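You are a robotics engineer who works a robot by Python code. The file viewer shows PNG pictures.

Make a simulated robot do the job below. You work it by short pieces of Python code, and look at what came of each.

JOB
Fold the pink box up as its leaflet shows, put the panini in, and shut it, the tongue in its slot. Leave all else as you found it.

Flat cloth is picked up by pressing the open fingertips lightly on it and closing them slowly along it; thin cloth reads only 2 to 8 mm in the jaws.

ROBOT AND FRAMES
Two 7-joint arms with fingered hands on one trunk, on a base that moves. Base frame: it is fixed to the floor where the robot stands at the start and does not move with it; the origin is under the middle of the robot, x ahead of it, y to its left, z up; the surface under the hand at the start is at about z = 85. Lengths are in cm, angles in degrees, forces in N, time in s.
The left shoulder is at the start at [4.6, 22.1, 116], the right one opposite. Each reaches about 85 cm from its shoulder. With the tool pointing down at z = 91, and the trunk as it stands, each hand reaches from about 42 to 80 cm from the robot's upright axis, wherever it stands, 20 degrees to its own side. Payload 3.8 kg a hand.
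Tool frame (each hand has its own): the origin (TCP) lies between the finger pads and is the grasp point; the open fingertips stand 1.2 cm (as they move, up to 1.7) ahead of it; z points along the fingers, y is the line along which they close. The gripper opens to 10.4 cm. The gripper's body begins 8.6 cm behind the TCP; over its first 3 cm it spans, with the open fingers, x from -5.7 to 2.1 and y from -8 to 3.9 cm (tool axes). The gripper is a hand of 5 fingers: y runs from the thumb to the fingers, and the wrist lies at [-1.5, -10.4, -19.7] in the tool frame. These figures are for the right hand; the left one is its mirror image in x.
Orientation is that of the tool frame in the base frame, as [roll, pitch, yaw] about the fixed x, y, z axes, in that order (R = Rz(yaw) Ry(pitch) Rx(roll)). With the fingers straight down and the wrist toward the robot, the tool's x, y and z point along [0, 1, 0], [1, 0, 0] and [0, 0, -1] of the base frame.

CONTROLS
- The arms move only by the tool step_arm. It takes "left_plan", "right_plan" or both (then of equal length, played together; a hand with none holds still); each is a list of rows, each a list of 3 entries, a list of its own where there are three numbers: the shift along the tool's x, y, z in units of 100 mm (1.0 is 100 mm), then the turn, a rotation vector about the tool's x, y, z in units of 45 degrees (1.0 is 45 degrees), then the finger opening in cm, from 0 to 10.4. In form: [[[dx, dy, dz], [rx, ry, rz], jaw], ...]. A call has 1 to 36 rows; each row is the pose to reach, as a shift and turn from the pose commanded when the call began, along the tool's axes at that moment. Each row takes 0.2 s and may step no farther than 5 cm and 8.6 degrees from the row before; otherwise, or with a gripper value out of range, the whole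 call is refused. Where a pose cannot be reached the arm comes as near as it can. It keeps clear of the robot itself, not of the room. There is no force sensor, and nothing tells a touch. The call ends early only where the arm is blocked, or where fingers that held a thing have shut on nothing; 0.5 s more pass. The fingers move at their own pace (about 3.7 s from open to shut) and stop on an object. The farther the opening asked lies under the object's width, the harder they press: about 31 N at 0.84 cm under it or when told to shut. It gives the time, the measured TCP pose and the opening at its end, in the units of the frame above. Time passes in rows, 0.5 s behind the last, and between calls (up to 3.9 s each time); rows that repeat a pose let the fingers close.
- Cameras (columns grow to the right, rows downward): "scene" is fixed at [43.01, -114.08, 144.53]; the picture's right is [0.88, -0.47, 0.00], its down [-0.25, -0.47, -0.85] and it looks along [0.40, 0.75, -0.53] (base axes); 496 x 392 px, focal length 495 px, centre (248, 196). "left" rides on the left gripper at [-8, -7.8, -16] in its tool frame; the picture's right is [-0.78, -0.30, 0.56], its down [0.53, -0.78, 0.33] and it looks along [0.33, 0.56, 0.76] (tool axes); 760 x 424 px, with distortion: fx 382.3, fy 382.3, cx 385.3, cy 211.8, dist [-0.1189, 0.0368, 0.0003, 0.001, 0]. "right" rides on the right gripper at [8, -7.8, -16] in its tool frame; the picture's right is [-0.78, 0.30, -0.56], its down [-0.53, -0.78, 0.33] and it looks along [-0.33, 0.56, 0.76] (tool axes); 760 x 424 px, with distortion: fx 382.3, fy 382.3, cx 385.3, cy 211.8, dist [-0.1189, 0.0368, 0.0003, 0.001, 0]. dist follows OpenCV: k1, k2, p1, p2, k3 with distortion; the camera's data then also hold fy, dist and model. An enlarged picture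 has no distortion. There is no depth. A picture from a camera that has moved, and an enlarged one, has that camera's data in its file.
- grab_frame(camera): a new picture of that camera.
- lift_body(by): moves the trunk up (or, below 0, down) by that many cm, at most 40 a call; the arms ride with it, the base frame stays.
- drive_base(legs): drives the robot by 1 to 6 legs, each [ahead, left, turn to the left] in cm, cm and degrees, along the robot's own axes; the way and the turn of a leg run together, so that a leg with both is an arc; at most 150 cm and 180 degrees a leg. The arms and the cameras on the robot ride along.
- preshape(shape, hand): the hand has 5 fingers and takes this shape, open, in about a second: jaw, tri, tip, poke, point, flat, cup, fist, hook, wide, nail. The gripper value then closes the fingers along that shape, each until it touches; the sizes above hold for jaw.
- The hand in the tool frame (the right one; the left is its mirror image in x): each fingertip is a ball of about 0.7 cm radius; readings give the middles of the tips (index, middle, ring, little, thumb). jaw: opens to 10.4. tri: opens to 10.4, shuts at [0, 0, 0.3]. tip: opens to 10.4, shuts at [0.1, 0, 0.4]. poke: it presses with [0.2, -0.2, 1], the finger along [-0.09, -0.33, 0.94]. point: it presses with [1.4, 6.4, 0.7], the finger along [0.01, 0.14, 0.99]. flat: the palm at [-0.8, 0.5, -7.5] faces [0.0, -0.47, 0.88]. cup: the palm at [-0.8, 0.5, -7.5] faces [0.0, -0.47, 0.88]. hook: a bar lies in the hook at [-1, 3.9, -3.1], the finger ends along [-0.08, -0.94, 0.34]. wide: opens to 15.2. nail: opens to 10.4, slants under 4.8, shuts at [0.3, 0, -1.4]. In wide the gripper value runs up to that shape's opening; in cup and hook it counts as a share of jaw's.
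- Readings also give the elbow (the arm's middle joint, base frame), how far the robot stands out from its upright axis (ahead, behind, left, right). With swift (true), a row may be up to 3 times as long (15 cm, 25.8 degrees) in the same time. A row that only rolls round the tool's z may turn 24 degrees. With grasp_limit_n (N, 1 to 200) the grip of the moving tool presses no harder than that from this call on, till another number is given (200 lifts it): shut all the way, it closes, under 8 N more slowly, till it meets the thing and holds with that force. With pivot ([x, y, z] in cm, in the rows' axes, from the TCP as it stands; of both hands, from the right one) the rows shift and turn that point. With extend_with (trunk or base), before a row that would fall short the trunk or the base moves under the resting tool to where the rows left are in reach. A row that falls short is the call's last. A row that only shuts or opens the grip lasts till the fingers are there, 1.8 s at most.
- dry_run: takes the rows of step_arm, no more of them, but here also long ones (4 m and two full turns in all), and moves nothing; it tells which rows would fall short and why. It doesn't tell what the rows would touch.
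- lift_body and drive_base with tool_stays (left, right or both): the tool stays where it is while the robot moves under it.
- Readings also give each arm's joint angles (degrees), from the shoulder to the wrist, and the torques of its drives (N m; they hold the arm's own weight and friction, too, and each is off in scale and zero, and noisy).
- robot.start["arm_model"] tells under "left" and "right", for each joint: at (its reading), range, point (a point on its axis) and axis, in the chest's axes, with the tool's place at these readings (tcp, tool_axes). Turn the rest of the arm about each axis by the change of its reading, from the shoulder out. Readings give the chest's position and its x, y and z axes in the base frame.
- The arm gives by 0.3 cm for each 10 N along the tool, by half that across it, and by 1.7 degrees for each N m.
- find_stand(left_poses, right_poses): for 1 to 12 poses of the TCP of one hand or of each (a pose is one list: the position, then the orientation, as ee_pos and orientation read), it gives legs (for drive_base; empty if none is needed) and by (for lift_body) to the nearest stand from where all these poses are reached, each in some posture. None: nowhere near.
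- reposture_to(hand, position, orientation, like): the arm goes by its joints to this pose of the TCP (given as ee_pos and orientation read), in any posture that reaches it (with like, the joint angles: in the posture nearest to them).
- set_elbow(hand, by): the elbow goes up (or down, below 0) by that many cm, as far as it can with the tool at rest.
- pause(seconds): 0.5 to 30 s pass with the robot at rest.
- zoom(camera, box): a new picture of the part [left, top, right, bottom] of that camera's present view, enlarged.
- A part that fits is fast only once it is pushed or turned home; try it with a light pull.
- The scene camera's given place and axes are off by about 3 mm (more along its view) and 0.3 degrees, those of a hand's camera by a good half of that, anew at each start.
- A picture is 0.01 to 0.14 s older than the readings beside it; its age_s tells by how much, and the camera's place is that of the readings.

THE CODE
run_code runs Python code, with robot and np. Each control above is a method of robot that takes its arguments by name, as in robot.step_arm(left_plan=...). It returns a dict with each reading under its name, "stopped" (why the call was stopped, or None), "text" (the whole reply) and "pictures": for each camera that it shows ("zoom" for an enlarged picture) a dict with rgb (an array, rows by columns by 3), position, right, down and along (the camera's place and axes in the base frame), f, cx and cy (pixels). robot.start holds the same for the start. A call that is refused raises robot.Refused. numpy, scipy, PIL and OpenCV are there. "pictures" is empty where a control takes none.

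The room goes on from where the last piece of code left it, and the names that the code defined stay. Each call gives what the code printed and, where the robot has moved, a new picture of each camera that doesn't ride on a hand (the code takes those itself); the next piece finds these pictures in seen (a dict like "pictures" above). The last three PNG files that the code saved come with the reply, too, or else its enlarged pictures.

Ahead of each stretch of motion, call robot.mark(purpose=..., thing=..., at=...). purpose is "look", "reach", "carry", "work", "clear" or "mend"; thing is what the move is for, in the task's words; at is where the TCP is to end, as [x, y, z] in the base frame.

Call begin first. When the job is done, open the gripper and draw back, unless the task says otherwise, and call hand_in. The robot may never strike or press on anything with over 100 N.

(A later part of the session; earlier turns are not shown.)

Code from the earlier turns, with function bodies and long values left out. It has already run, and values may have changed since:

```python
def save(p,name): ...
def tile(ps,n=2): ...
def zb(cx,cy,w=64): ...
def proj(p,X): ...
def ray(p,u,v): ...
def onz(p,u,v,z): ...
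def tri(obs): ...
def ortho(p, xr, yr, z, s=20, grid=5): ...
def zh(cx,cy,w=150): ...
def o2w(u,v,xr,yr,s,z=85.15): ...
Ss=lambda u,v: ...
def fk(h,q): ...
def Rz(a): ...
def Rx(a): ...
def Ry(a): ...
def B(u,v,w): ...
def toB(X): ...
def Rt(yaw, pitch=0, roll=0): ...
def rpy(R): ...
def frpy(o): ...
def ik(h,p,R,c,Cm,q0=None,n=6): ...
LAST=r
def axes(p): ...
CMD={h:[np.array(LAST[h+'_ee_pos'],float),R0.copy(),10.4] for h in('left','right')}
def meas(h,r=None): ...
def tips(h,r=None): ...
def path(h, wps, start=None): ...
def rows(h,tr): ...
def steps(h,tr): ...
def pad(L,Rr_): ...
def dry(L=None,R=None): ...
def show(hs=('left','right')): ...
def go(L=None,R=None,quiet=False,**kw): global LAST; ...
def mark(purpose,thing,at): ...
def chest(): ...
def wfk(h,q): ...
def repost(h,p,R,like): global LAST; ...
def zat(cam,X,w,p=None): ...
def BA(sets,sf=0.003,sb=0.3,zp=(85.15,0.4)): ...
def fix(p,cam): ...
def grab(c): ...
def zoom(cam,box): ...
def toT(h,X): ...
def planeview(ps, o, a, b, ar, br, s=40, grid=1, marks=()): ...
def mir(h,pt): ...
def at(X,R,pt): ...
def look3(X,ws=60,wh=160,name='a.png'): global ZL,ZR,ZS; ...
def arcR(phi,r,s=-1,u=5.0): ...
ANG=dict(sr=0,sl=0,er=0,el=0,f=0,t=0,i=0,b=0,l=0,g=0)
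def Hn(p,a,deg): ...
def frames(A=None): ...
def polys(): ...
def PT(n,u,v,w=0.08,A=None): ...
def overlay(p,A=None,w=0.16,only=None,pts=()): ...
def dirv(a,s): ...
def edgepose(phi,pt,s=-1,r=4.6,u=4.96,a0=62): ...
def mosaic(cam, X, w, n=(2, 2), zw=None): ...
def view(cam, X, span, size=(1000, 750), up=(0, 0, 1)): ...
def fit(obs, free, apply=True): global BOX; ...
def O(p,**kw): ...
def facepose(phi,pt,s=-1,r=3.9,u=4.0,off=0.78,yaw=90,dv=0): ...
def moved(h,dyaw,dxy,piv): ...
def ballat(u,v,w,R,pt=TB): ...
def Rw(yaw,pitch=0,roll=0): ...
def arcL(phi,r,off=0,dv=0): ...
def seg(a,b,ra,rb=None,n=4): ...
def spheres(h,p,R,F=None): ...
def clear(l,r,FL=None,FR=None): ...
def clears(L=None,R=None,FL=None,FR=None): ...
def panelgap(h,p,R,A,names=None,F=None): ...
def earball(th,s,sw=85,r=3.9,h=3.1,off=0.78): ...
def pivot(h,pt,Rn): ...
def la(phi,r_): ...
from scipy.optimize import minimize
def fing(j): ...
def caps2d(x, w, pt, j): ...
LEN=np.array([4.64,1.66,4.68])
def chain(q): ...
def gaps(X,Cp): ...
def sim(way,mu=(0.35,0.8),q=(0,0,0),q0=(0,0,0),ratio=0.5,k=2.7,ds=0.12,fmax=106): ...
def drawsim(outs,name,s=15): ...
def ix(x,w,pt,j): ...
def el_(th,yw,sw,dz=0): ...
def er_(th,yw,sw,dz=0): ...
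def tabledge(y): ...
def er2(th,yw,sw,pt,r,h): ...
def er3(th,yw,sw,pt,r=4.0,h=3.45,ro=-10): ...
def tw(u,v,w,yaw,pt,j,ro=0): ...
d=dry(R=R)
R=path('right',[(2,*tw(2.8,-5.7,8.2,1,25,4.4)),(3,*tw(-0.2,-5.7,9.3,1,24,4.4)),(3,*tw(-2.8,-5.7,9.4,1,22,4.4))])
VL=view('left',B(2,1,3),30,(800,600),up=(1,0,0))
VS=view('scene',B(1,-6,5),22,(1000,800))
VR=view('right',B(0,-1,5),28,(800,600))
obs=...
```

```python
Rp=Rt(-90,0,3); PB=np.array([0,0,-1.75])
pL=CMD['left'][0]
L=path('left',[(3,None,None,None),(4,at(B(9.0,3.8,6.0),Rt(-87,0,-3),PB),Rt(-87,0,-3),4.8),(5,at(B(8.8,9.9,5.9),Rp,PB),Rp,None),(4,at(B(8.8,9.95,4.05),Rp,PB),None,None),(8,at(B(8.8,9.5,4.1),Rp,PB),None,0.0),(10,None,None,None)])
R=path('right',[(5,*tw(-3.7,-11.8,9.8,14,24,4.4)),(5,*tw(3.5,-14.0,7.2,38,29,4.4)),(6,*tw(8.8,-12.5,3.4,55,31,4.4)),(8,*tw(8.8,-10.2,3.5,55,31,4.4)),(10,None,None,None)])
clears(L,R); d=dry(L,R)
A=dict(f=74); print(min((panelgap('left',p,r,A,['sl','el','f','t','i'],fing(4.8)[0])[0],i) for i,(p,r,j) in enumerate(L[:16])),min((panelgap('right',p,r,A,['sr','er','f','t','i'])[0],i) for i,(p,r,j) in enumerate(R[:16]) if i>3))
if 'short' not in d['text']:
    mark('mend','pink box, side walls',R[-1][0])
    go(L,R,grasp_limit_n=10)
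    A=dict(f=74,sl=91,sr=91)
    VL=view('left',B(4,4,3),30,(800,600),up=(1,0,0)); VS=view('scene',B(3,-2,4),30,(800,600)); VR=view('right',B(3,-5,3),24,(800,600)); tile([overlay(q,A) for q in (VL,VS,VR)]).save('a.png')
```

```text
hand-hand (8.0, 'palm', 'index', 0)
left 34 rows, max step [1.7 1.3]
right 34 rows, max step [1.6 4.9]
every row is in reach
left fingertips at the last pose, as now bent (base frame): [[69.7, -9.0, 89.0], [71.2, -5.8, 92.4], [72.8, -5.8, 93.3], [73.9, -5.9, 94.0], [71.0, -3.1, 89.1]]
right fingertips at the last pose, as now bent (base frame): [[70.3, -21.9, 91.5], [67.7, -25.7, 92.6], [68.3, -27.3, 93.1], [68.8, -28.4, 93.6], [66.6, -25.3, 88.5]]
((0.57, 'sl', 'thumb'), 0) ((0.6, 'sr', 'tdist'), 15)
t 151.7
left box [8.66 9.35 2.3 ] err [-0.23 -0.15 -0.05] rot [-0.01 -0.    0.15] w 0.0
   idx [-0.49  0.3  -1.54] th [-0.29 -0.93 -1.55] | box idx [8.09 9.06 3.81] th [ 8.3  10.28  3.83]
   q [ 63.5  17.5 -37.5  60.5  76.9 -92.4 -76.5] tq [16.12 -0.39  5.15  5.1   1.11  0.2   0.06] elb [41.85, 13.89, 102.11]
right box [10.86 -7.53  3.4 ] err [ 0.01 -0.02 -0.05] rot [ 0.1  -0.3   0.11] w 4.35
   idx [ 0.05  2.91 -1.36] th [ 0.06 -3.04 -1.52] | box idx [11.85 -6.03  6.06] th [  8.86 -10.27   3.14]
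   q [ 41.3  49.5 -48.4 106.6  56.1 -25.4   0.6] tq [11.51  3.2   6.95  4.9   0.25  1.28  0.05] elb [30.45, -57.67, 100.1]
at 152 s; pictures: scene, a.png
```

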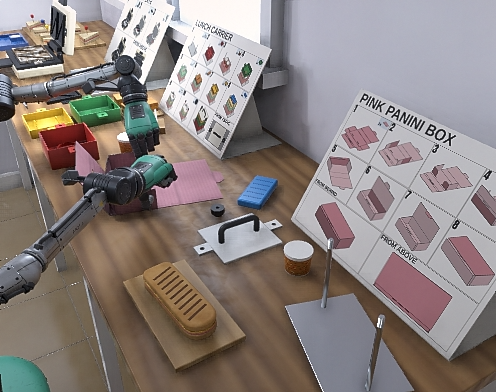

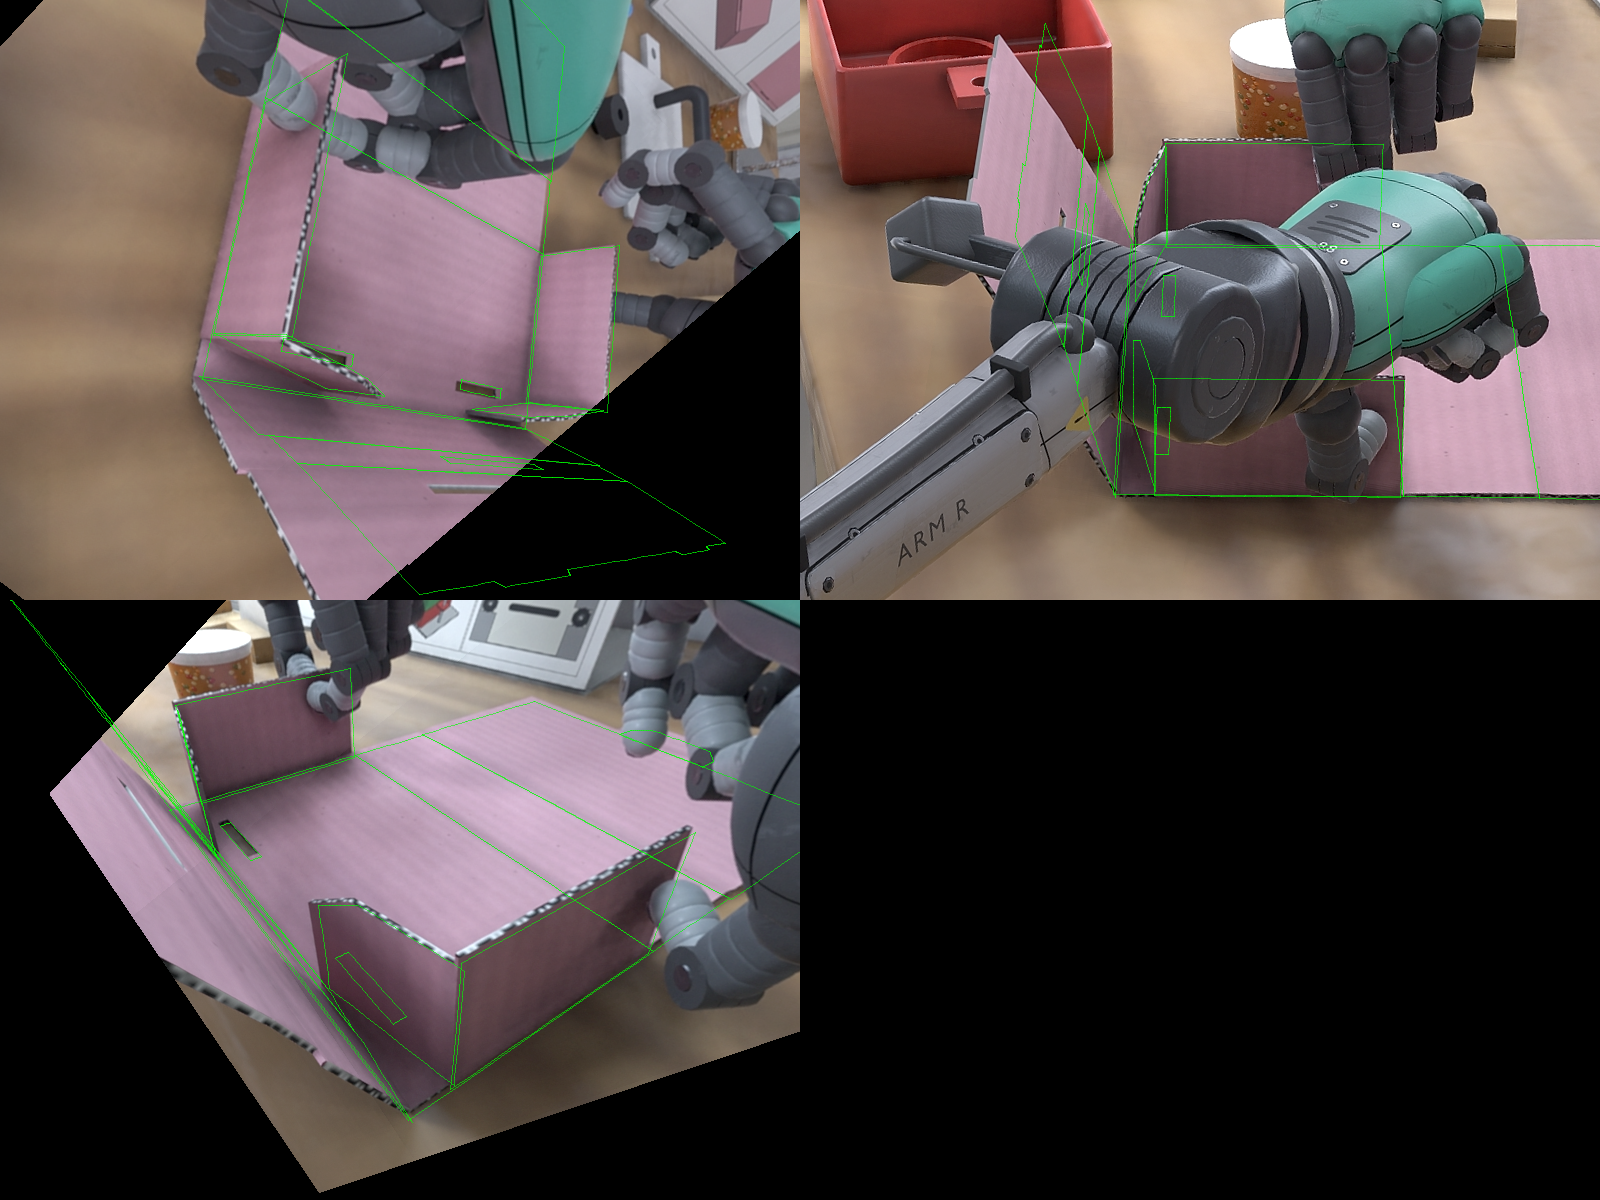

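```python
def sim(way,mu=(0.35,0.8),q=(60,0,-4),q0=(27,0,-3),k=2.8,k1=13,fr=1.85,ds=0.1,fmax=125,eartop=4.5):
    q=np.array(q,float); q0=np.array(q0,float); out=[]; way=np.array(way,float); Kc=40.; ey=fr/k1
    qp=np.radians(q)+np.clip(k*np.radians(q-q0)/k1,-ey,ey)
    EARC=np.array([[1.35,0.3,1.35,eartop,0.1,0]]); Cp=np.vstack([caps2d(*way[0]),EARC])
    for a,b in zip(way,way[1:]):
        n=int(max(np.linalg.norm(b[:2]-a[:2])+abs(b[2]-a[2])*0.1+abs(b[3]-a[3]),ds)/ds)
        for s in np.linspace(0,1,n+1)[1:]:
            Cn=np.vstack([caps2d(*(a+(b-a)*s)),EARC]); X0=chain(q)[1]; g,i,t,nr=gaps(X0,Cp); N=Kc*np.maximum(-g,0)*np.where(Cp[:,5]>0,mu[1],mu[0]); tg=np.c_[-nr[:,1],nr[:,0]]
            dC=(Cn[:,:2]-Cp[:,:2])*(1-t[:,None])+(Cn[:,2:4]-Cp[:,2:4])*t[:,None]
            def E(z):
                P,X=chain(z); g=gaps(X,Cn)[0]; sl=((X[i]-X0[i]-dC)*tg).sum(1); e=np.abs(np.radians(z)-qp)
                return .5*k*(np.radians(z-q0)**2).sum()+np.where(e<ey,.5*k1*e*e,fr*(e-ey/2)).sum()+.5*Kc*(np.minimum(g,0)**2).sum()+(N*np.sqrt(sl**2+1e-4)).sum()+0.08*X[:,1].mean()+0.05*max(z[0]-fmax,0)**2+0.05*min(z[0],0)**2+2e-4*((z-q)**2).sum()
            q=minimize(E,q,method='L-BFGS-B',bounds=[(v-8,v+8) for v in q],options=dict(maxiter=25)).x; qp=np.clip(qp,np.radians(q)-ey,np.radians(q)+ey); Cp=Cn
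        out.append((b,q.copy(),Cp.copy(),Kc*np.maximum(-gaps(chain(q)[1],Cp)[0],0)))
    return out
def dp(x,w,pt,j):
    K=fing(j)[1]; y,z=K['dip'][1]-K['tb'][1],K['tb'][2]-K['dip'][2]; c,s=np.cos(np.radians(pt)),np.sin(np.radians(pt)); return (x-c*y+s*z,w-s*y-c*z,pt,j)
way=[dp(-7.6,6.8,20,2.5),dp(-4,7.3,20,2.5),dp(-1.5,7.4,20,2.5),dp(0.5,7.4,20,2.5),dp(2,7.4,20,2.5),dp(3.3,7.4,20,2.8),dp(4.4,7.3,20,3.2),dp(5.2,6.9,20,3.7),dp(5.7,6.2,15,3.8),(-0.7,3.7,8,3.7),(-0.7,3.7,0,3.2),(-0.75,3.8,-3,2.3),(-0.75,3.8,-3,1.6)]
outs=[sim(way),sim(way,mu=(0.15,0.3)),sim(way,mu=(1,1.2))]; drawsim(outs,'a.png')
for o in outs[0]: print(o[0],np.round(o[3],1))
```

```text
[-9.09  4.99 20.    2.5 ] [0.  0.  0.  0.  0.  0.  0.3 0.  0.  0.  0. ]
[-6.59  5.09 20.    2.5 ] [0.  0.  0.  0.  0.  0.  0.5 0.  0.  0.  0. ]
[-4.59  5.09 20.    2.5 ] [0.  0.  0.  0.  0.  0.7 0.  0.  0.  0.  0. ]
[-3.09  5.09 20.    2.5 ] [0.  0.  0.  0.  0.  1.  0.  0.  0.  0.  0.5]
[-2.07  4.99 20.    2.8 ] [0.  0.  0.  0.  0.5 0.6 0.  0.  0.  0.  0.9]
[-1.34  4.75 20.    3.2 ] [0.  0.  0.  0.4 1.6 0.  0.  0.  0.  0.  1.7]
[-1.01  4.18 20.    3.7 ] [0.  0.  0.  0.  2.  0.  0.  0.  0.  0.  2.6]
[-0.82  4.01 15.    3.8 ] [0.  0.  0.  0.  4.8 0.  0.  0.  0.  0.  3. ]
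[-0.7  3.7  8.   3.7] [0.  0.  0.  0.  2.1 0.  0.  0.  0.  0.  3.4]
[-0.7  3.7  0.   3.2] [0.  0.  0.  7.9 5.7 0.  0.  0.  0.  0.  5.7]
[-0.75  3.8  -3.    2.3 ] [0.  0.  0.  6.2 0.  0.  0.  0.  0.  0.  5.8]
[-0.75  3.8  -3.    1.6 ] [1.  0.  0.  5.9 0.  0.  0.  0.  0.  0.  4. ]
at 152 s; pictures: a.png
```

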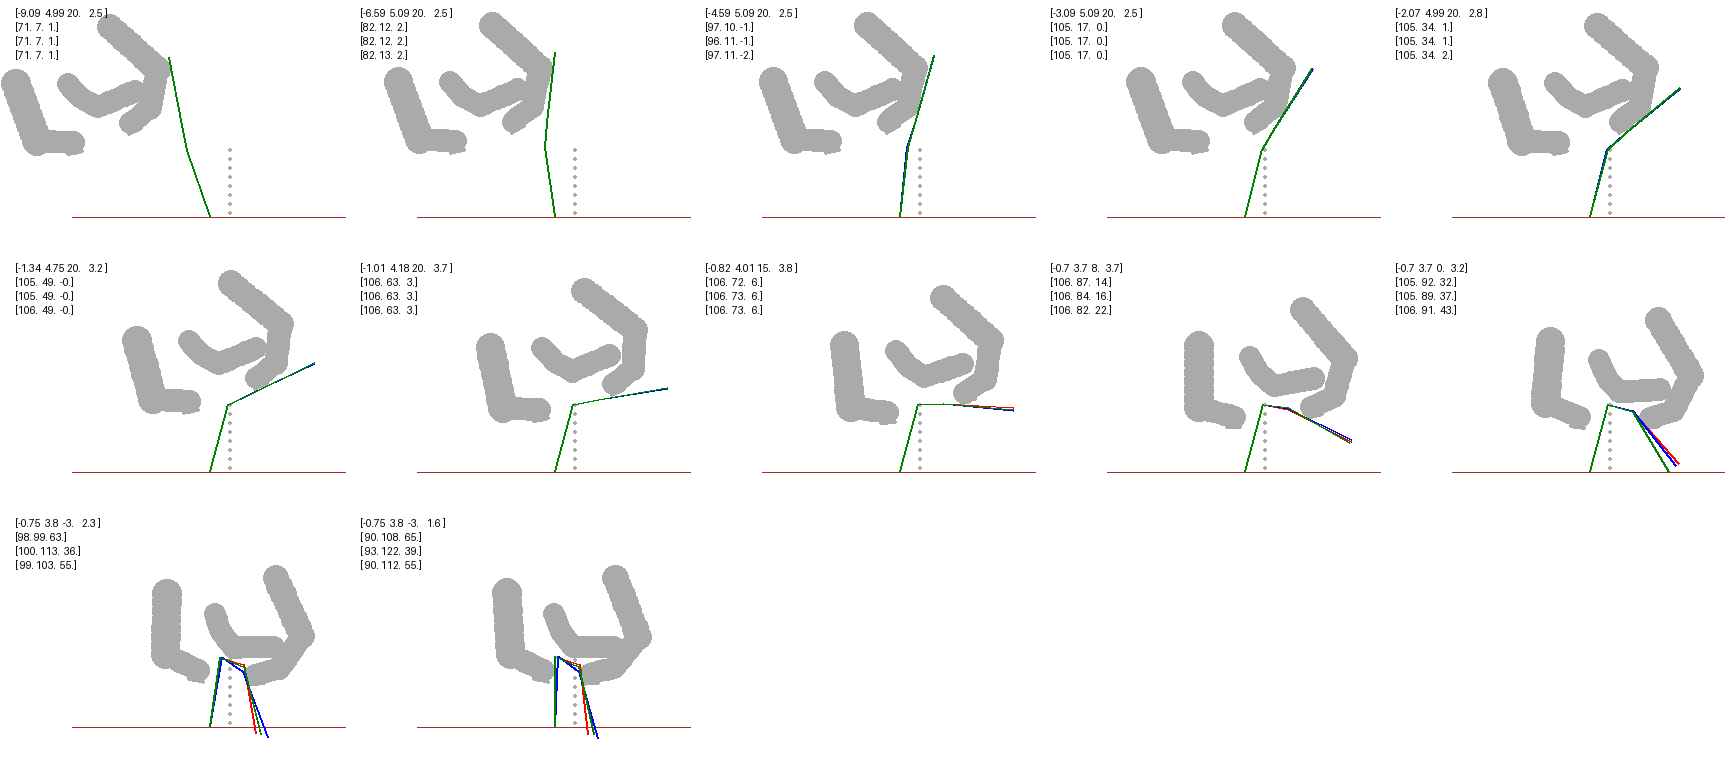

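```python
def onwall(q,d,pt,j):
    P,_=chain(q); e=(P[3]-P[2])/LEN[2]; n=np.array([e[1],-e[0]]); X=P[2]+e*d-n*0.08
    Cp=caps2d(0,0,pt,j)[3:6]; pts=np.vstack([np.c_[Cp[:,:2],Cp[:,4]],np.c_[Cp[:,2:4],Cp[:,4]]]); k=(pts[:,:2]@n+pts[:,2]).argmax()
    s=pts[k,:2]+n*pts[k,2]; return (X[0]-s[0],X[1]-s[1],pt,j)
way=[dp(-7.8,7.2,25,2.5),onwall((75,8,2),3.4,25,3.0),onwall((88,18,5),3.5,28,3.6),onwall((92,28,12),3.6,25,4.2),onwall((93,38,22),3.6,20,4.6),onwall((93,50,33),3.6,18,4.7),onwall((93,60,42),3.4,14,4.7),onwall((92,70,50),3.0,6,4.6),(-0.7,3.7,-2,3.6),(-0.7,3.9,-8,2.6),(-0.75,3.9,-8,1.7)]
outs=[sim(way),sim(way,mu=(0.15,0.3)),sim(way,mu=(1,1.2))]; drawsim(outs,'a.png')
for o in outs[0]: print(o[0],np.round(o[3],1))
print(way[0])
```

```text
[-7.97  3.95 25.    3.  ] [0.  0.  0.  0.  0.  0.  0.4 0.  0.  0.  0. ]
[-4.91  6.37 28.    3.6 ] [0.  0.  0.  0.  0.  0.5 0.  0.  0.  0.  0. ]
[-3.62  5.92 25.    4.2 ] [0.  0.  0.  0.  0.  0.5 0.  0.  0.  0.  0. ]
[-2.02  6.06 20.    4.6 ] [0.  0.  0.  0.  0.  0.5 0.  0.  0.  0.  0.2]
[-0.66  5.02 18.    4.7 ] [0.  0.  0.  0.  1.  0.  0.  0.  0.  0.  1.4]
[-0.82  4.05 14.    4.7 ] [0.  0.  0.  0.  1.7 0.  0.  0.  0.  0.  0. ]
[-1.43  3.92  6.    4.6 ] [0.  0.  0.  0.  2.6 0.  0.  0.  0.  0.  0. ]
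[-0.7  3.7 -2.   3.6] [0.  0.  0.  0.4 2.1 0.  0.  0.2 0.  0.  2.3]
[-0.7  3.9 -8.   2.6] [0.  0.  0.  1.3 1.2 0.  0.  1.  0.2 0.  3.3]
[-0.75  3.9  -8.    1.7 ] [2.5 0.  0.  4.5 0.  0.  0.  1.3 0.5 0.  3.5]
(np.float64(-12.66640852124564), np.float64(4.456303933678544), 25, 2.5)
at 152 s; pictures: a.png
```

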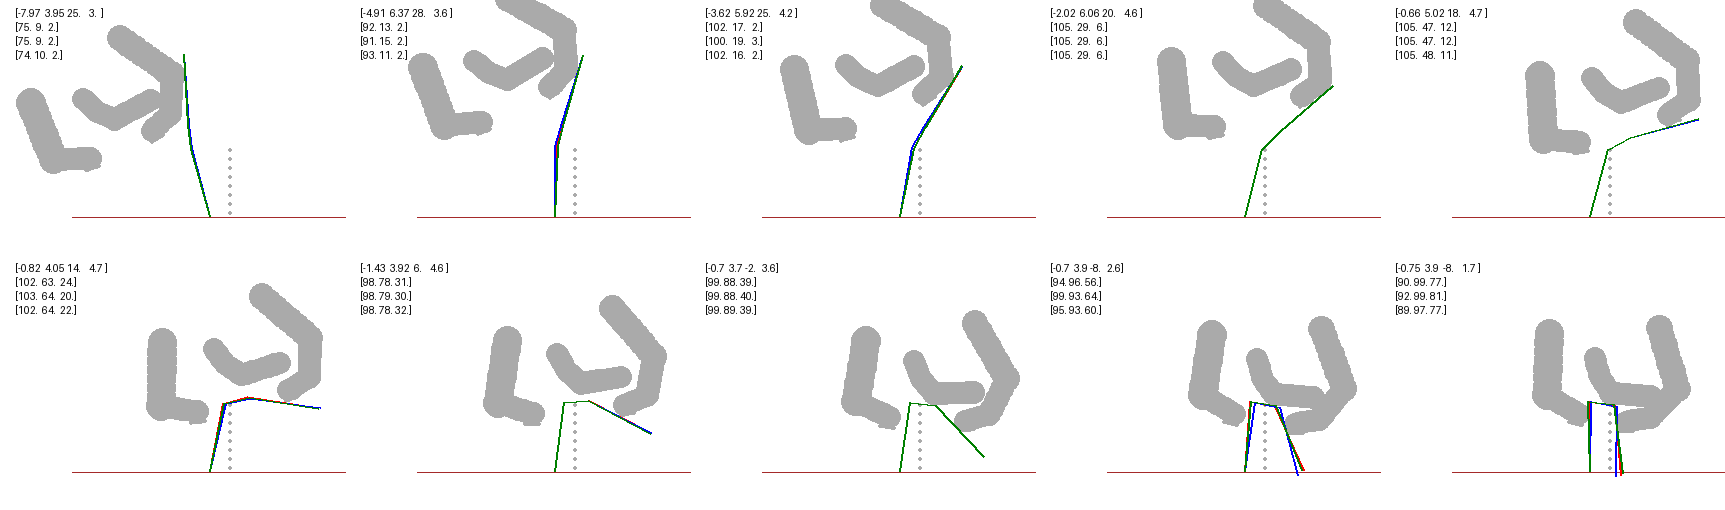

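```python
c,Cm=chest()
for dyaw,dz in ((0,0),(12,0),(0,10),(12,10)):
    print(dyaw,dz)
    for w_ in (way[0],way[2],way[5],way[8],way[10]):
        p,R_,j=tw(w_[0],-4.2,w_[1],0,w_[2],w_[3]); piv=B(8.8,9.5,0); p=piv+Rz(dyaw)@(p-piv); R_=Rz(dyaw)@R_
        e,q=ik('right',p,R_,c+[0,0,dz],Cm,[30,20,-45,120,-10,-90,45],1); print('  ',round(e,2),np.round(q))
    e,q=ik('left',CMD['left'][0],Rz(dyaw)@CMD['left'][1],c+[0,0,dz],Cm,LAST['left_joint angles'],1); print('  L',round(e,2),np.round(q))
```

```text
0 0
   0.0 [  20.   16.  -69.  132.  -45. -105.   63.]
   0.0 [ 26.  16. -58. 127. -37. -97.  60.]
   0.0 [ 30.  13. -49. 119. -22. -96.  55.]
   0.0 [  33.    8.  -41.  112.   -5. -105.   50.]
   0.0 [  34.    6.  -38.  110.   -1. -109.   49.]
  L 0.0 [ 64.  18. -37.  60.  77. -92. -77.]
12 0
   0.0 [ 15.  31. -56. 141. -30. -87.  58.]
   0.0 [ 24.  26. -49. 131. -22. -82.  53.]
   0.0 [ 31.  20. -43. 119.  -8. -83.  47.]
   0.0 [ 36.  13. -37. 110.   6. -97.  39.]
   0.0 [  37.   11.  -35.  108.   10. -102.   38.]
  L 0.0 [ 59.  20. -36.  69.  73. -87. -63.]
0 10
   0.0 [ 14.  20. -70. 120. -48. -92.  77.]
   0.0 [ 20.  19. -62. 116. -42. -86.  73.]
   0.0 [ 23.  16. -52. 109. -27. -82.  65.]
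   0.0 [ 26.  11. -44. 103.  -8. -90.  55.]
   0.0 [ 27.   9. -42. 103.  -3. -94.  53.]
  L 0.0 [ 59.  14. -40.  49.  75. -84. -88.]
12 10
   0.0 [ 11.  34. -61. 128. -39. -74.  71.]
   0.0 [ 17.  28. -53. 120. -32. -68.  65.]
   0.0 [ 24.  22. -47. 109. -16. -69.  55.]
   0.0 [ 29.  16. -41. 101.   3. -81.  43.]
   0.0 [ 30.  14. -40. 100.   7. -87.  41.]
  L 0.0 [ 54.  18. -38.  59.  72. -78. -74.]
at 152 s; pictures: none, as the robot has not moved
```

```python
def wy(w_,v=-4.2,yaw=0): return tw(w_[0],v,w_[1],yaw,w_[2],w_[3])
R=path('right',[(3,*tw(8.3,-12.2,3.6,54,31,4.4)),(4,*tw(3,-15,4.2,40,29,4.4)),(5,*tw(-6,-14.8,4.5,20,26,3.5)),(5,*tw(-13.0,-12.5,4.5,12,25,2.5)),(5,*tw(-12.8,-5.8,4.5,10,25,2.5)),(5,*tw(-8.0,-5.0,4.8,6,26,3.0)),(4,*wy(way[2],-4.5,3))])
clears(R=R); d=dry(R=R)
ANG.update(f=60,t=0,i=-5,sl=91,sr=83); print([(i,panelgap('right',p,r,{},['sr','er','f','t','i'],fing(j)[0])[0]) for i,(p,r,j) in enumerate(R[:24])])
if 'short' not in d['text']:
    mark('reach','pink box, front wall',R[-1][0])
    go(R=R)
    A=dict(f=92,t=13,i=2)
    VL=view('left',B(4,2,3),30,(800,600),up=(1,0,0)); VS=view('scene',B(3,-4,5),24,(800,600)); VR=view('right',B(1,0,5),28,(800,600)); tile([overlay(q,A) for q in (VL,VS,VR)]).save('a.png')
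```

```text
hand-hand (9.0, 'index', 'index', 0)
right 31 rows, max step [1.8 4. ]
right hand would fall short: row 12, 13, 14, 15, 16, 17, 18, 19, 20, 21 (row 12: joint 4 at its end (1 is at the shoulder); short by 1.1 cm and 2.0 degrees; another posture of the arm reaches the last pose; with extend_with the robot looks for a place from which the rows are in reach)
right fingertips at the last pose, as now bent (base frame): [[59.1, -17.7, 93.9], [54.6, -18.0, 95.2], [53.7, -19.5, 95.8], [53.1, -20.7, 96.3], [53.9, -16.9, 91.2]]
[(0, (-0.05, 'sr', 'tdist')), (1, (0.68, 'sr', 'tdist')), (2, (1.37, 'sr', 'curl')), (3, (1.35, 'sr', 'index')), (4, (1.02, 'sr', 'index')), (5, (1.34, 'sr', 'index')), (6, (1.81, 'sr', 'index')), (7, (1.99, 'sr', 'index')), (8, (2.19, 'sr', 'index')), (9, (2.39, 'sr', 'index')), (10, (2.87, 'sr', 'index')), (11, (3.5, 'i', 'index')), (12, (3.04, 'i', 'index')), (13, (2.62, 'i', 'index')), (14, (2.19, 'i', 'index')), (15, (2.07, 'i', 'index')), (16, (2.28, 'i', 'index')), (17, (1.67, 'i', 'index')), (18, (1.54, 'i', 'index')), (19, (1.41, 'i', 'index')), (20, (1.28, 'i', 'index')), (21, (1.08, 'i', 'index')), (22, (0.31, 'i', 'index')), (23, (-0.62, 'i', 'index'))]
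at 152 s; pictures: scene
```

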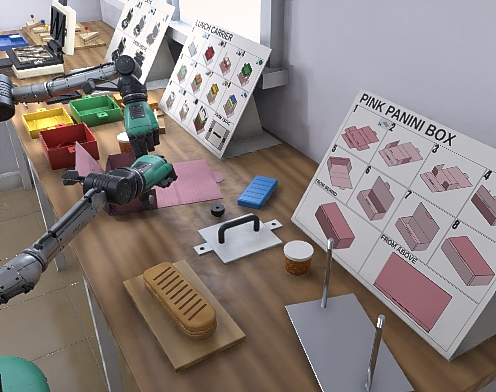

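```python
R=path('right',[(3,*tw(8.3,-12.2,3.6,54,31,4.4)),(4,*tw(3,-14.2,4.0,32,25,4.0)),(5,*tw(-6,-13.0,4.2,6,15,3.0)),(4,*tw(-12.0,-11.5,4.2,0,14,2.2)),(4,*tw(-12.2,-5.8,4.4,0,18,2.2)),(5,*tw(-8.0,-5.0,4.9,0,25,3.0)),(4,*wy(way[2],-4.5,0))])
clears(R=R); d=dry(R=R)
print([(i,panelgap('right',p,r,{},['sr','er','f','t','i'],fing(j)[0])[0]) for i,(p,r,j) in enumerate(R[:23])])
if 'short' not in d['text']:
    mark('reach','pink box, front wall',R[-1][0])
    go(R=R)
    A=dict(f=92,t=13,i=2)
    VL=view('left',B(4,2,3),30,(800,600),up=(1,0,0)); VS=view('scene',B(3,-4,5),24,(800,600)); VR=view('right',B(1,0,5),28,(800,600)); tile([overlay(q,A) for q in (VL,VS,VR)]).save('a.png')
```

```text
hand-hand (9.0, 'index', 'index', 0)
right 29 rows, max step [1.9 5.7]
every row is in reach
right fingertips at the last pose, as now bent (base frame): [[59.1, -18.0, 93.9], [54.5, -18.1, 95.2], [53.6, -19.5, 95.8], [52.9, -20.6, 96.3], [53.9, -16.9, 91.2]]
[(0, (-0.05, 'sr', 'tdist')), (1, (0.68, 'sr', 'tdist')), (2, (1.37, 'sr', 'curl')), (3, (1.24, 'sr', 'index')), (4, (0.66, 'sr', 'index')), (5, (0.8, 'sr', 'index')), (6, (1.17, 'sr', 'index')), (7, (1.28, 'sr', 'index')), (8, (1.38, 'sr', 'index')), (9, (1.46, 'sr', 'index')), (10, (1.67, 'sr', 'index')), (11, (2.35, 'sr', 'index')), (12, (2.24, 'i', 'index')), (13, (1.99, 'i', 'index')), (14, (1.53, 'i', 'index')), (15, (1.4, 'i', 'index')), (16, (0.3, 'i', 'index')), (17, (0.07, 'i', 'index')), (18, (0.07, 'i', 'index')), (19, (-0.02, 'i', 'index')), (20, (-0.73, 'i', 'index')), (21, (-0.84, 'i', 'index')), (22, (-0.54, 'i', 'index'))]
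t 158.0
left box [8.63 9.32 2.27] err [-0.26 -0.18 -0.08] rot [-0.   -0.    0.05] w 0.0
   idx [-0.4   0.23 -1.48] th [-0.29 -0.93 -1.55] | box idx [8.15 9.09 3.73] th [ 8.26 10.25  3.8 ]
   q [ 63.5  17.6 -37.5  60.7  76.9 -92.4 -76.3] tq [16.87  0.8   5.36  5.31  0.87 -0.04  0.13] elb [41.85, 13.89, 102.11]
right box [-1.82 -4.73  5.94] err [ 0.08 -0.09 -0.01] rot [0.1  0.02 0.18] w 3.48
   idx [ 0.17  2.56 -1.34] th [ 0.22 -2.56 -1.52] | box idx [-0.18 -4.57  8.32] th [-4.79 -4.5   6.09]
   q [ 20.8  12.6 -54.  127.3 -40.3 -93.7  55.1] tq [ 7.52 -3.05  2.15  6.36 -0.89  0.53 -0.01] elb [25.6, -41.5, 88.21]
at 158 s; pictures: scene, a.png
```

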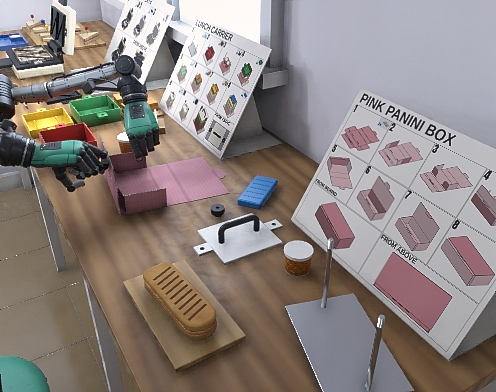

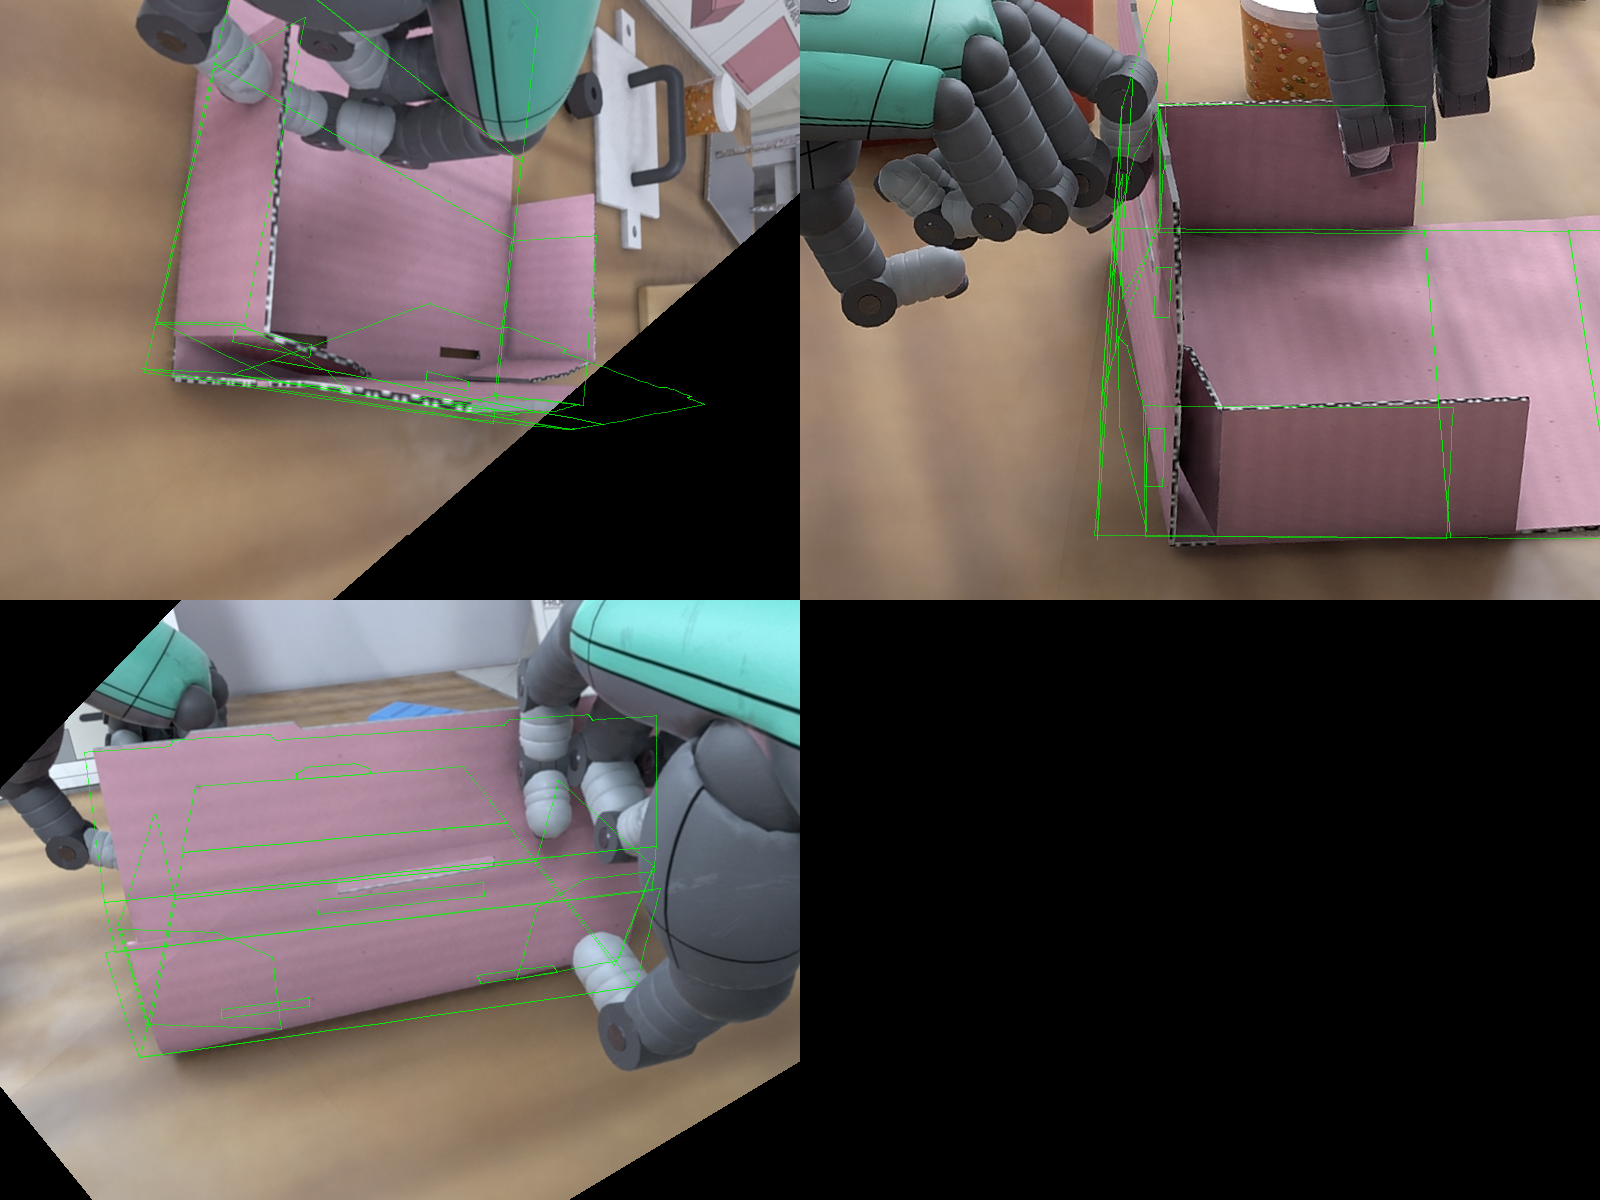

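```python
VS=view('scene',B(5,-4,4),26,(1100,850)); save(VS,'a.png')
VR=view('right',B(1,0,5),28,(1100,800)); save(VR,'b.png')
```

```text
at 158 s; pictures: a.png, b.png
```

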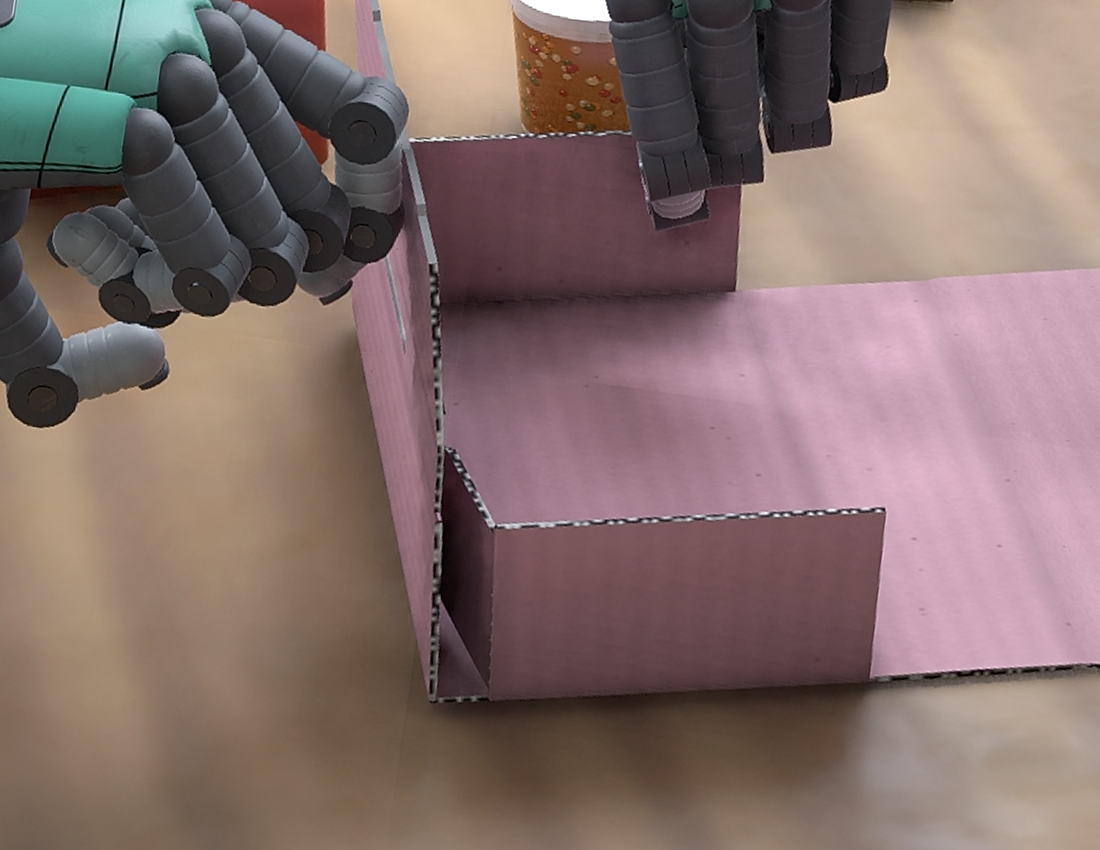

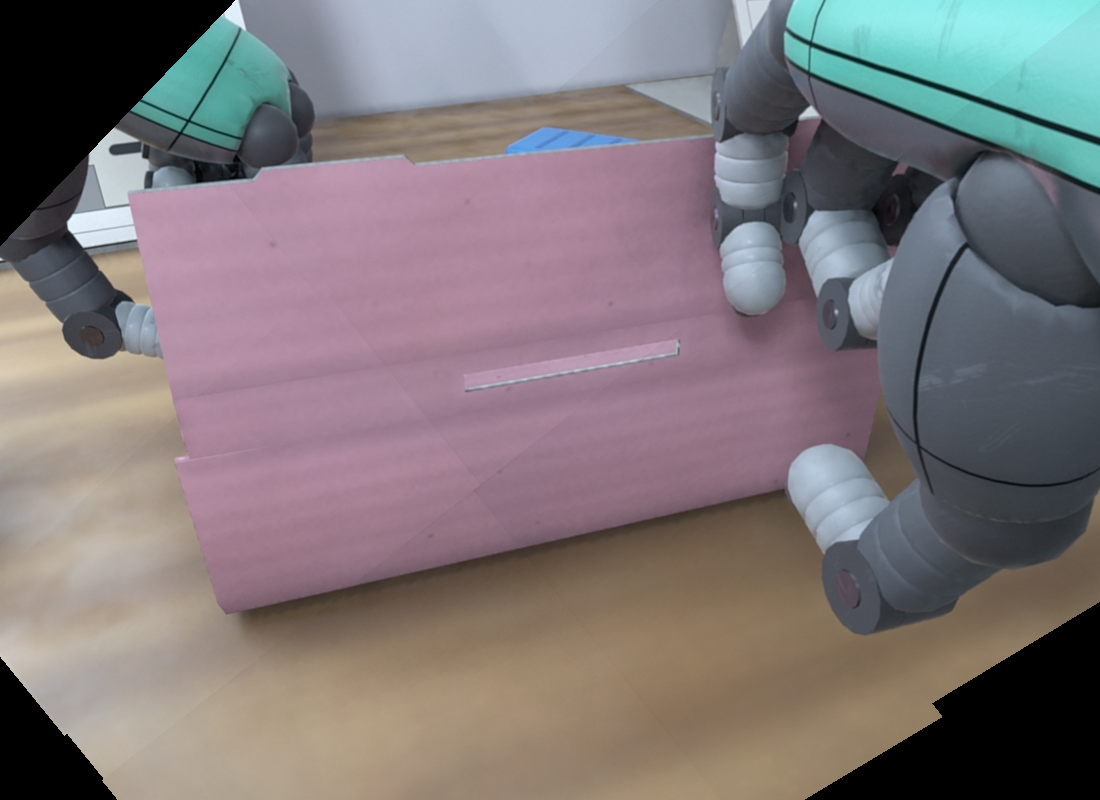

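```python
ANG.update(f=88,t=5,i=-3)
obs=[(VS,'base',(0,-9.6,0.08),(432,698)),(VS,'f',(-4.64,-9.64,.08),(438,518)),(VS,'i',(-10.8,-9.03,.08),(433,265)),(VS,'er',(-3.61,-13.2,.08),(448,449))]+O(VS,rbo=(885,508),rfo=(495,523),rbi=(871,676),lbi=(736,291))
fit(obs,['x','y','yaw','f','t','i','sr','er'])
oR_=[(VR,'i',(-10.8,9.03,0),(129,195)),(VR,'f',(-4.64,9.64,0),(176,461)),(VR,'base',(0,9.6,0),(226,613)),(VR,'t',(-5.63,2.87,0),(463,375)),(VR,'t',(-5.14,-2.87,0),(680,355))]
fit(obs+oR_,['x','y','z','yaw','f','t','i','sr','er'],False)
show()
```

```text
delta {'x': 0.95, 'y': -0.64, 'yaw': 6.73, 'f': 5.02, 't': -7.65, 'i': 3.0, 'sr': 1.06, 'er': 5.18} res [0.12 0.26 0.2  0.14 0.16 0.08 0.18 0.2 ]
[ 60.96 -14.2   85.31] -5.12 {'sr': 84.1, 'sl': 91.0, 'er': 84.4, 'el': 76.7, 'f': 93.0, 't': -2.6, 'i': -0.0, 'b': 0.0, 'l': 0.0, 'g': 0.0}
delta {'x': -0.07, 'y': -0.32, 'z': 0.24, 'yaw': -0.16, 'f': 0.82, 't': 2.59, 'i': -4.72, 'sr': -0.3, 'er': 0.18} res [0.13 0.22 0.14 0.2  0.17 0.07 0.19 0.26 0.12 0.08 0.04 0.05 0.09]
[ 60.89 -14.52  85.55] -5.29 {'sr': 83.8, 'sl': 91.0, 'er': 84.6, 'el': 76.7, 'f': 93.8, 't': -0.1, 'i': -4.7, 'b': 0.0, 'l': 0.0, 'g': 0.0}
left box [8.66 8.8  2.27] err [-0.28 -0.15 -0.08] rot [-0.   -0.    0.05] w 0.0
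   idx [-0.4   0.23 -1.48] th [-0.29 -0.93 -1.55] | box idx [8.16 8.62 3.73] th [8.4  9.76 3.8 ]
   q [ 63.5  17.6 -37.5  60.7  76.9 -92.4 -76.3] tq [16.87  0.8   5.36  5.31  0.87 -0.04  0.13] elb [41.85, 13.89, 102.11]
right box [-3.36 -3.93  5.94] err [ 0.07 -0.1  -0.01] rot [0.1  0.02 0.18] w 3.48
   idx [ 0.17  2.56 -1.34] th [ 0.22 -2.56 -1.52] | box idx [-1.72 -3.96  8.32] th [-6.29 -3.35  6.09]
   q [ 20.8  12.6 -54.  127.3 -40.3 -93.7  55.1] tq [ 7.52 -3.05  2.15  6.36 -0.89  0.53 -0.01] elb [25.6, -41.5, 88.21]
at 158 s; pictures: none, as the robot has not moved
```

```python
L=path('left',[(4,CMD['left'][0]+[0,0,-0.6],None,None)])
R=path('right',[(3,None,None,None),(5,*tw(-5.4,-0.8,6.4,0,28,3.7))])
clears(L,R); mark('work','pink box, front wall',R[-1][0]); go(L,R)
VS=view('scene',B(4,-4,4),26,(1100,850)); save(VS,'a.png')
VL=view('left',B(4,2,3),26,(1000,800),up=(1,0,0)); save(VL,'b.png')
```

```text
hand-hand (7.4, 'palm', 'index', 7)
t 160.6
left box [8.72 8.87 2.19] err [-0.22 -0.08  0.44] rot [-0.1   0.2   0.05] w 0.0
   idx [-0.4   0.23 -1.48] th [-0.29 -0.93 -1.55] | box idx [8.22 8.7  3.65] th [8.46 9.84 3.72]
   q [ 63.3  17.5 -37.5  60.6  76.8 -92.1 -76.5] tq [13.44  0.8   3.77  3.85  0.33  0.19 -0.03] elb [42.43, 14.14, 102.0]
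right box [-2.34 -0.96  5.97] err [-0.   -0.02 -0.04] rot [ 0.   -0.17  0.11] w 3.56
   idx [ 0.17  2.56 -1.34] th [ 0.22 -2.56 -1.52] | box idx [-0.71 -0.8   8.35] th [-5.31 -0.74  6.11]
   q [ 22.9  11.5 -54.  124.7 -35.8 -88.5  52.6] tq [ 7.92 -2.9   2.67  5.95 -0.74  0.67  0.  ] elb [26.68, -40.57, 88.55]
at 161 s; pictures: scene, a.png, b.png
```

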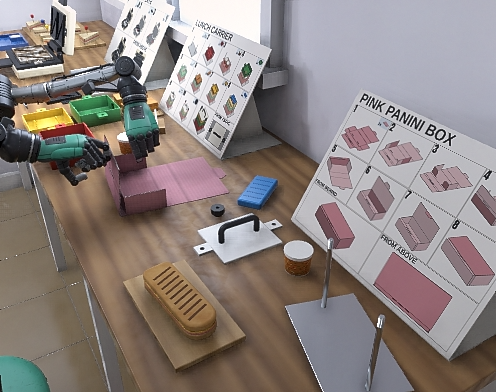

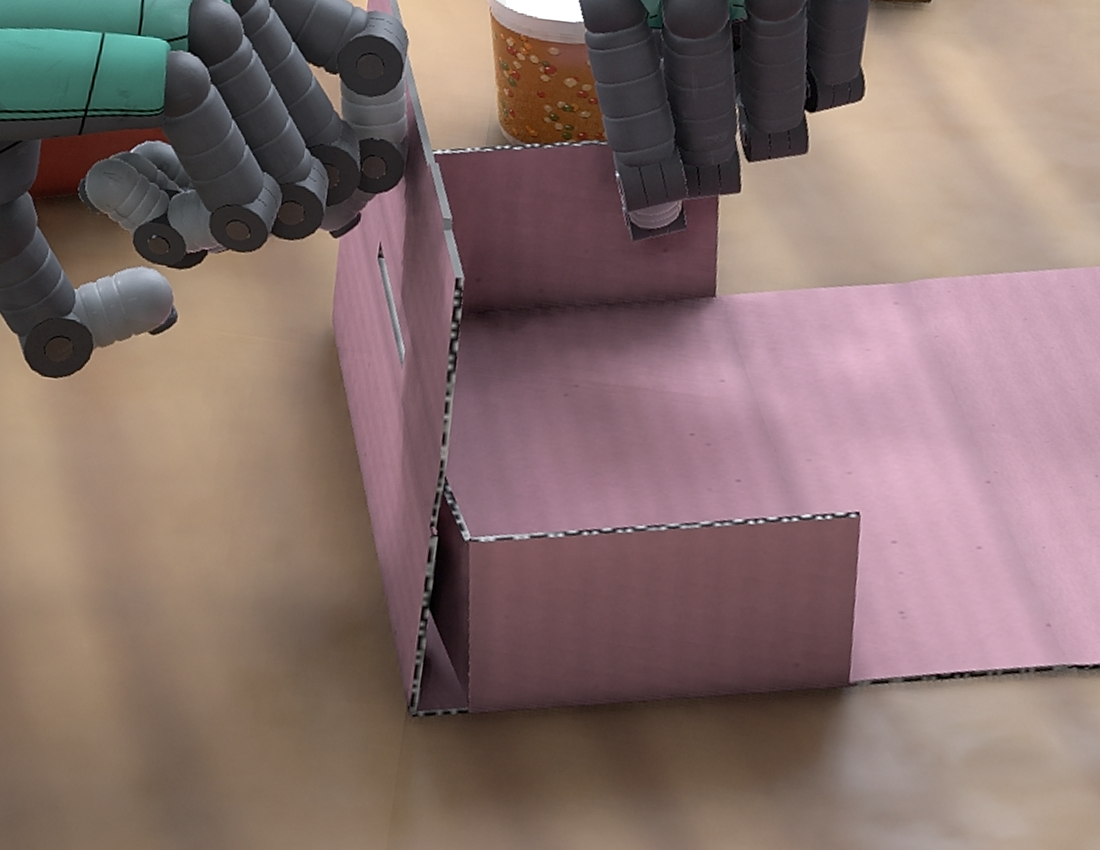

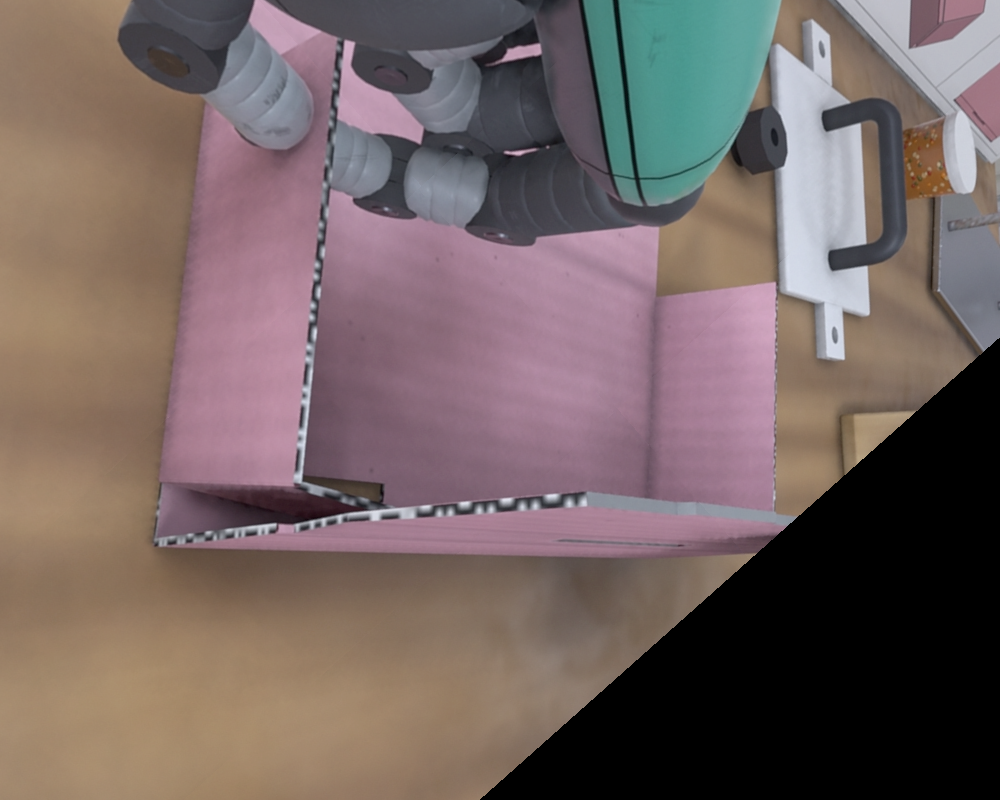

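```python
ANG.update(px=0.,rl=0.)
_frames=frames
def frames(A=None):
    A={**ANG,**(A or {})}; T=_frames(A); M=Hn([10.4,9.56,0],[0,1,0],A['px'])@Hn([10.4,9.56,0],[-1,0,0],A['rl'])
    return {k:M@v for k,v in T.items()}
obs=[(VS,'base',(0,-9.6,0.08),(413,711)),(VS,'f',(-4.64,-9.64,.08),(434,534)),(VS,'i',(-10.8,-9.03,.08),(458,279))]+O(VS,rbo=(859,513),rfo=(471,537),rbi=(850,681),lbi=(715,297))
oL_=[(VL,'base',(0,9.6,0.08),(156,542)),(VL,'f',(-4.64,9.64,.08),(276,527)),(VL,'i',(-10.8,9.03,.08),(585,499)),(VL,'sl',(1.45,14.4,.08),(299,485))]+O(VL,rbo=(775,283),rbi=(656,297),ls2=(384,483))
fit(obs+oL_,['x','y','z','yaw','px','rl','f','t','i','sr','sl'],False)
fit(obs+oL_,['x','y','yaw','f','t','i','sr','sl'])
tile([overlay(q) for q in (VL,VS)]).save('a.png')
```

```text
delta {'x': -0.16, 'y': -0.31, 'z': -0.11, 'yaw': 0.06, 'px': 0.55, 'rl': 0.14, 'f': 4.92, 't': 0.44, 'i': 0.0, 'sr': -1.19, 'sl': 0.75} res [0.19 0.09 0.06 0.06 0.02 0.06 0.04 0.15 0.03 0.1  0.08 0.13 0.03 0.12]
[ 60.79 -14.51  85.2 ] -5.07 {'sr': 82.9, 'sl': 91.7, 'er': 84.4, 'el': 76.7, 'f': 97.9, 't': -2.2, 'i': -0.0, 'b': 0.0, 'l': 0.0, 'g': 0.0, 'px': 0.6, 'rl': 0.1}
delta {'x': -0.15, 'y': -0.3, 'yaw': 0.05, 'f': 5.27, 't': 0.64, 'i': 0.0, 'sr': -1.21, 'sl': 0.58} res [0.17 0.11 0.09 0.04 0.03 0.11 0.15 0.13 0.03 0.09 0.05 0.14 0.08 0.13]
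[ 60.81 -14.5   85.31] -5.08 {'sr': 82.9, 'sl': 91.6, 'er': 84.4, 'el': 76.7, 'f': 98.3, 't': -2.0, 'i': 0.0, 'b': 0.0, 'l': 0.0, 'g': 0.0, 'px': 0.0, 'rl': 0.0}
at 161 s; pictures: none, as the robot has not moved
```

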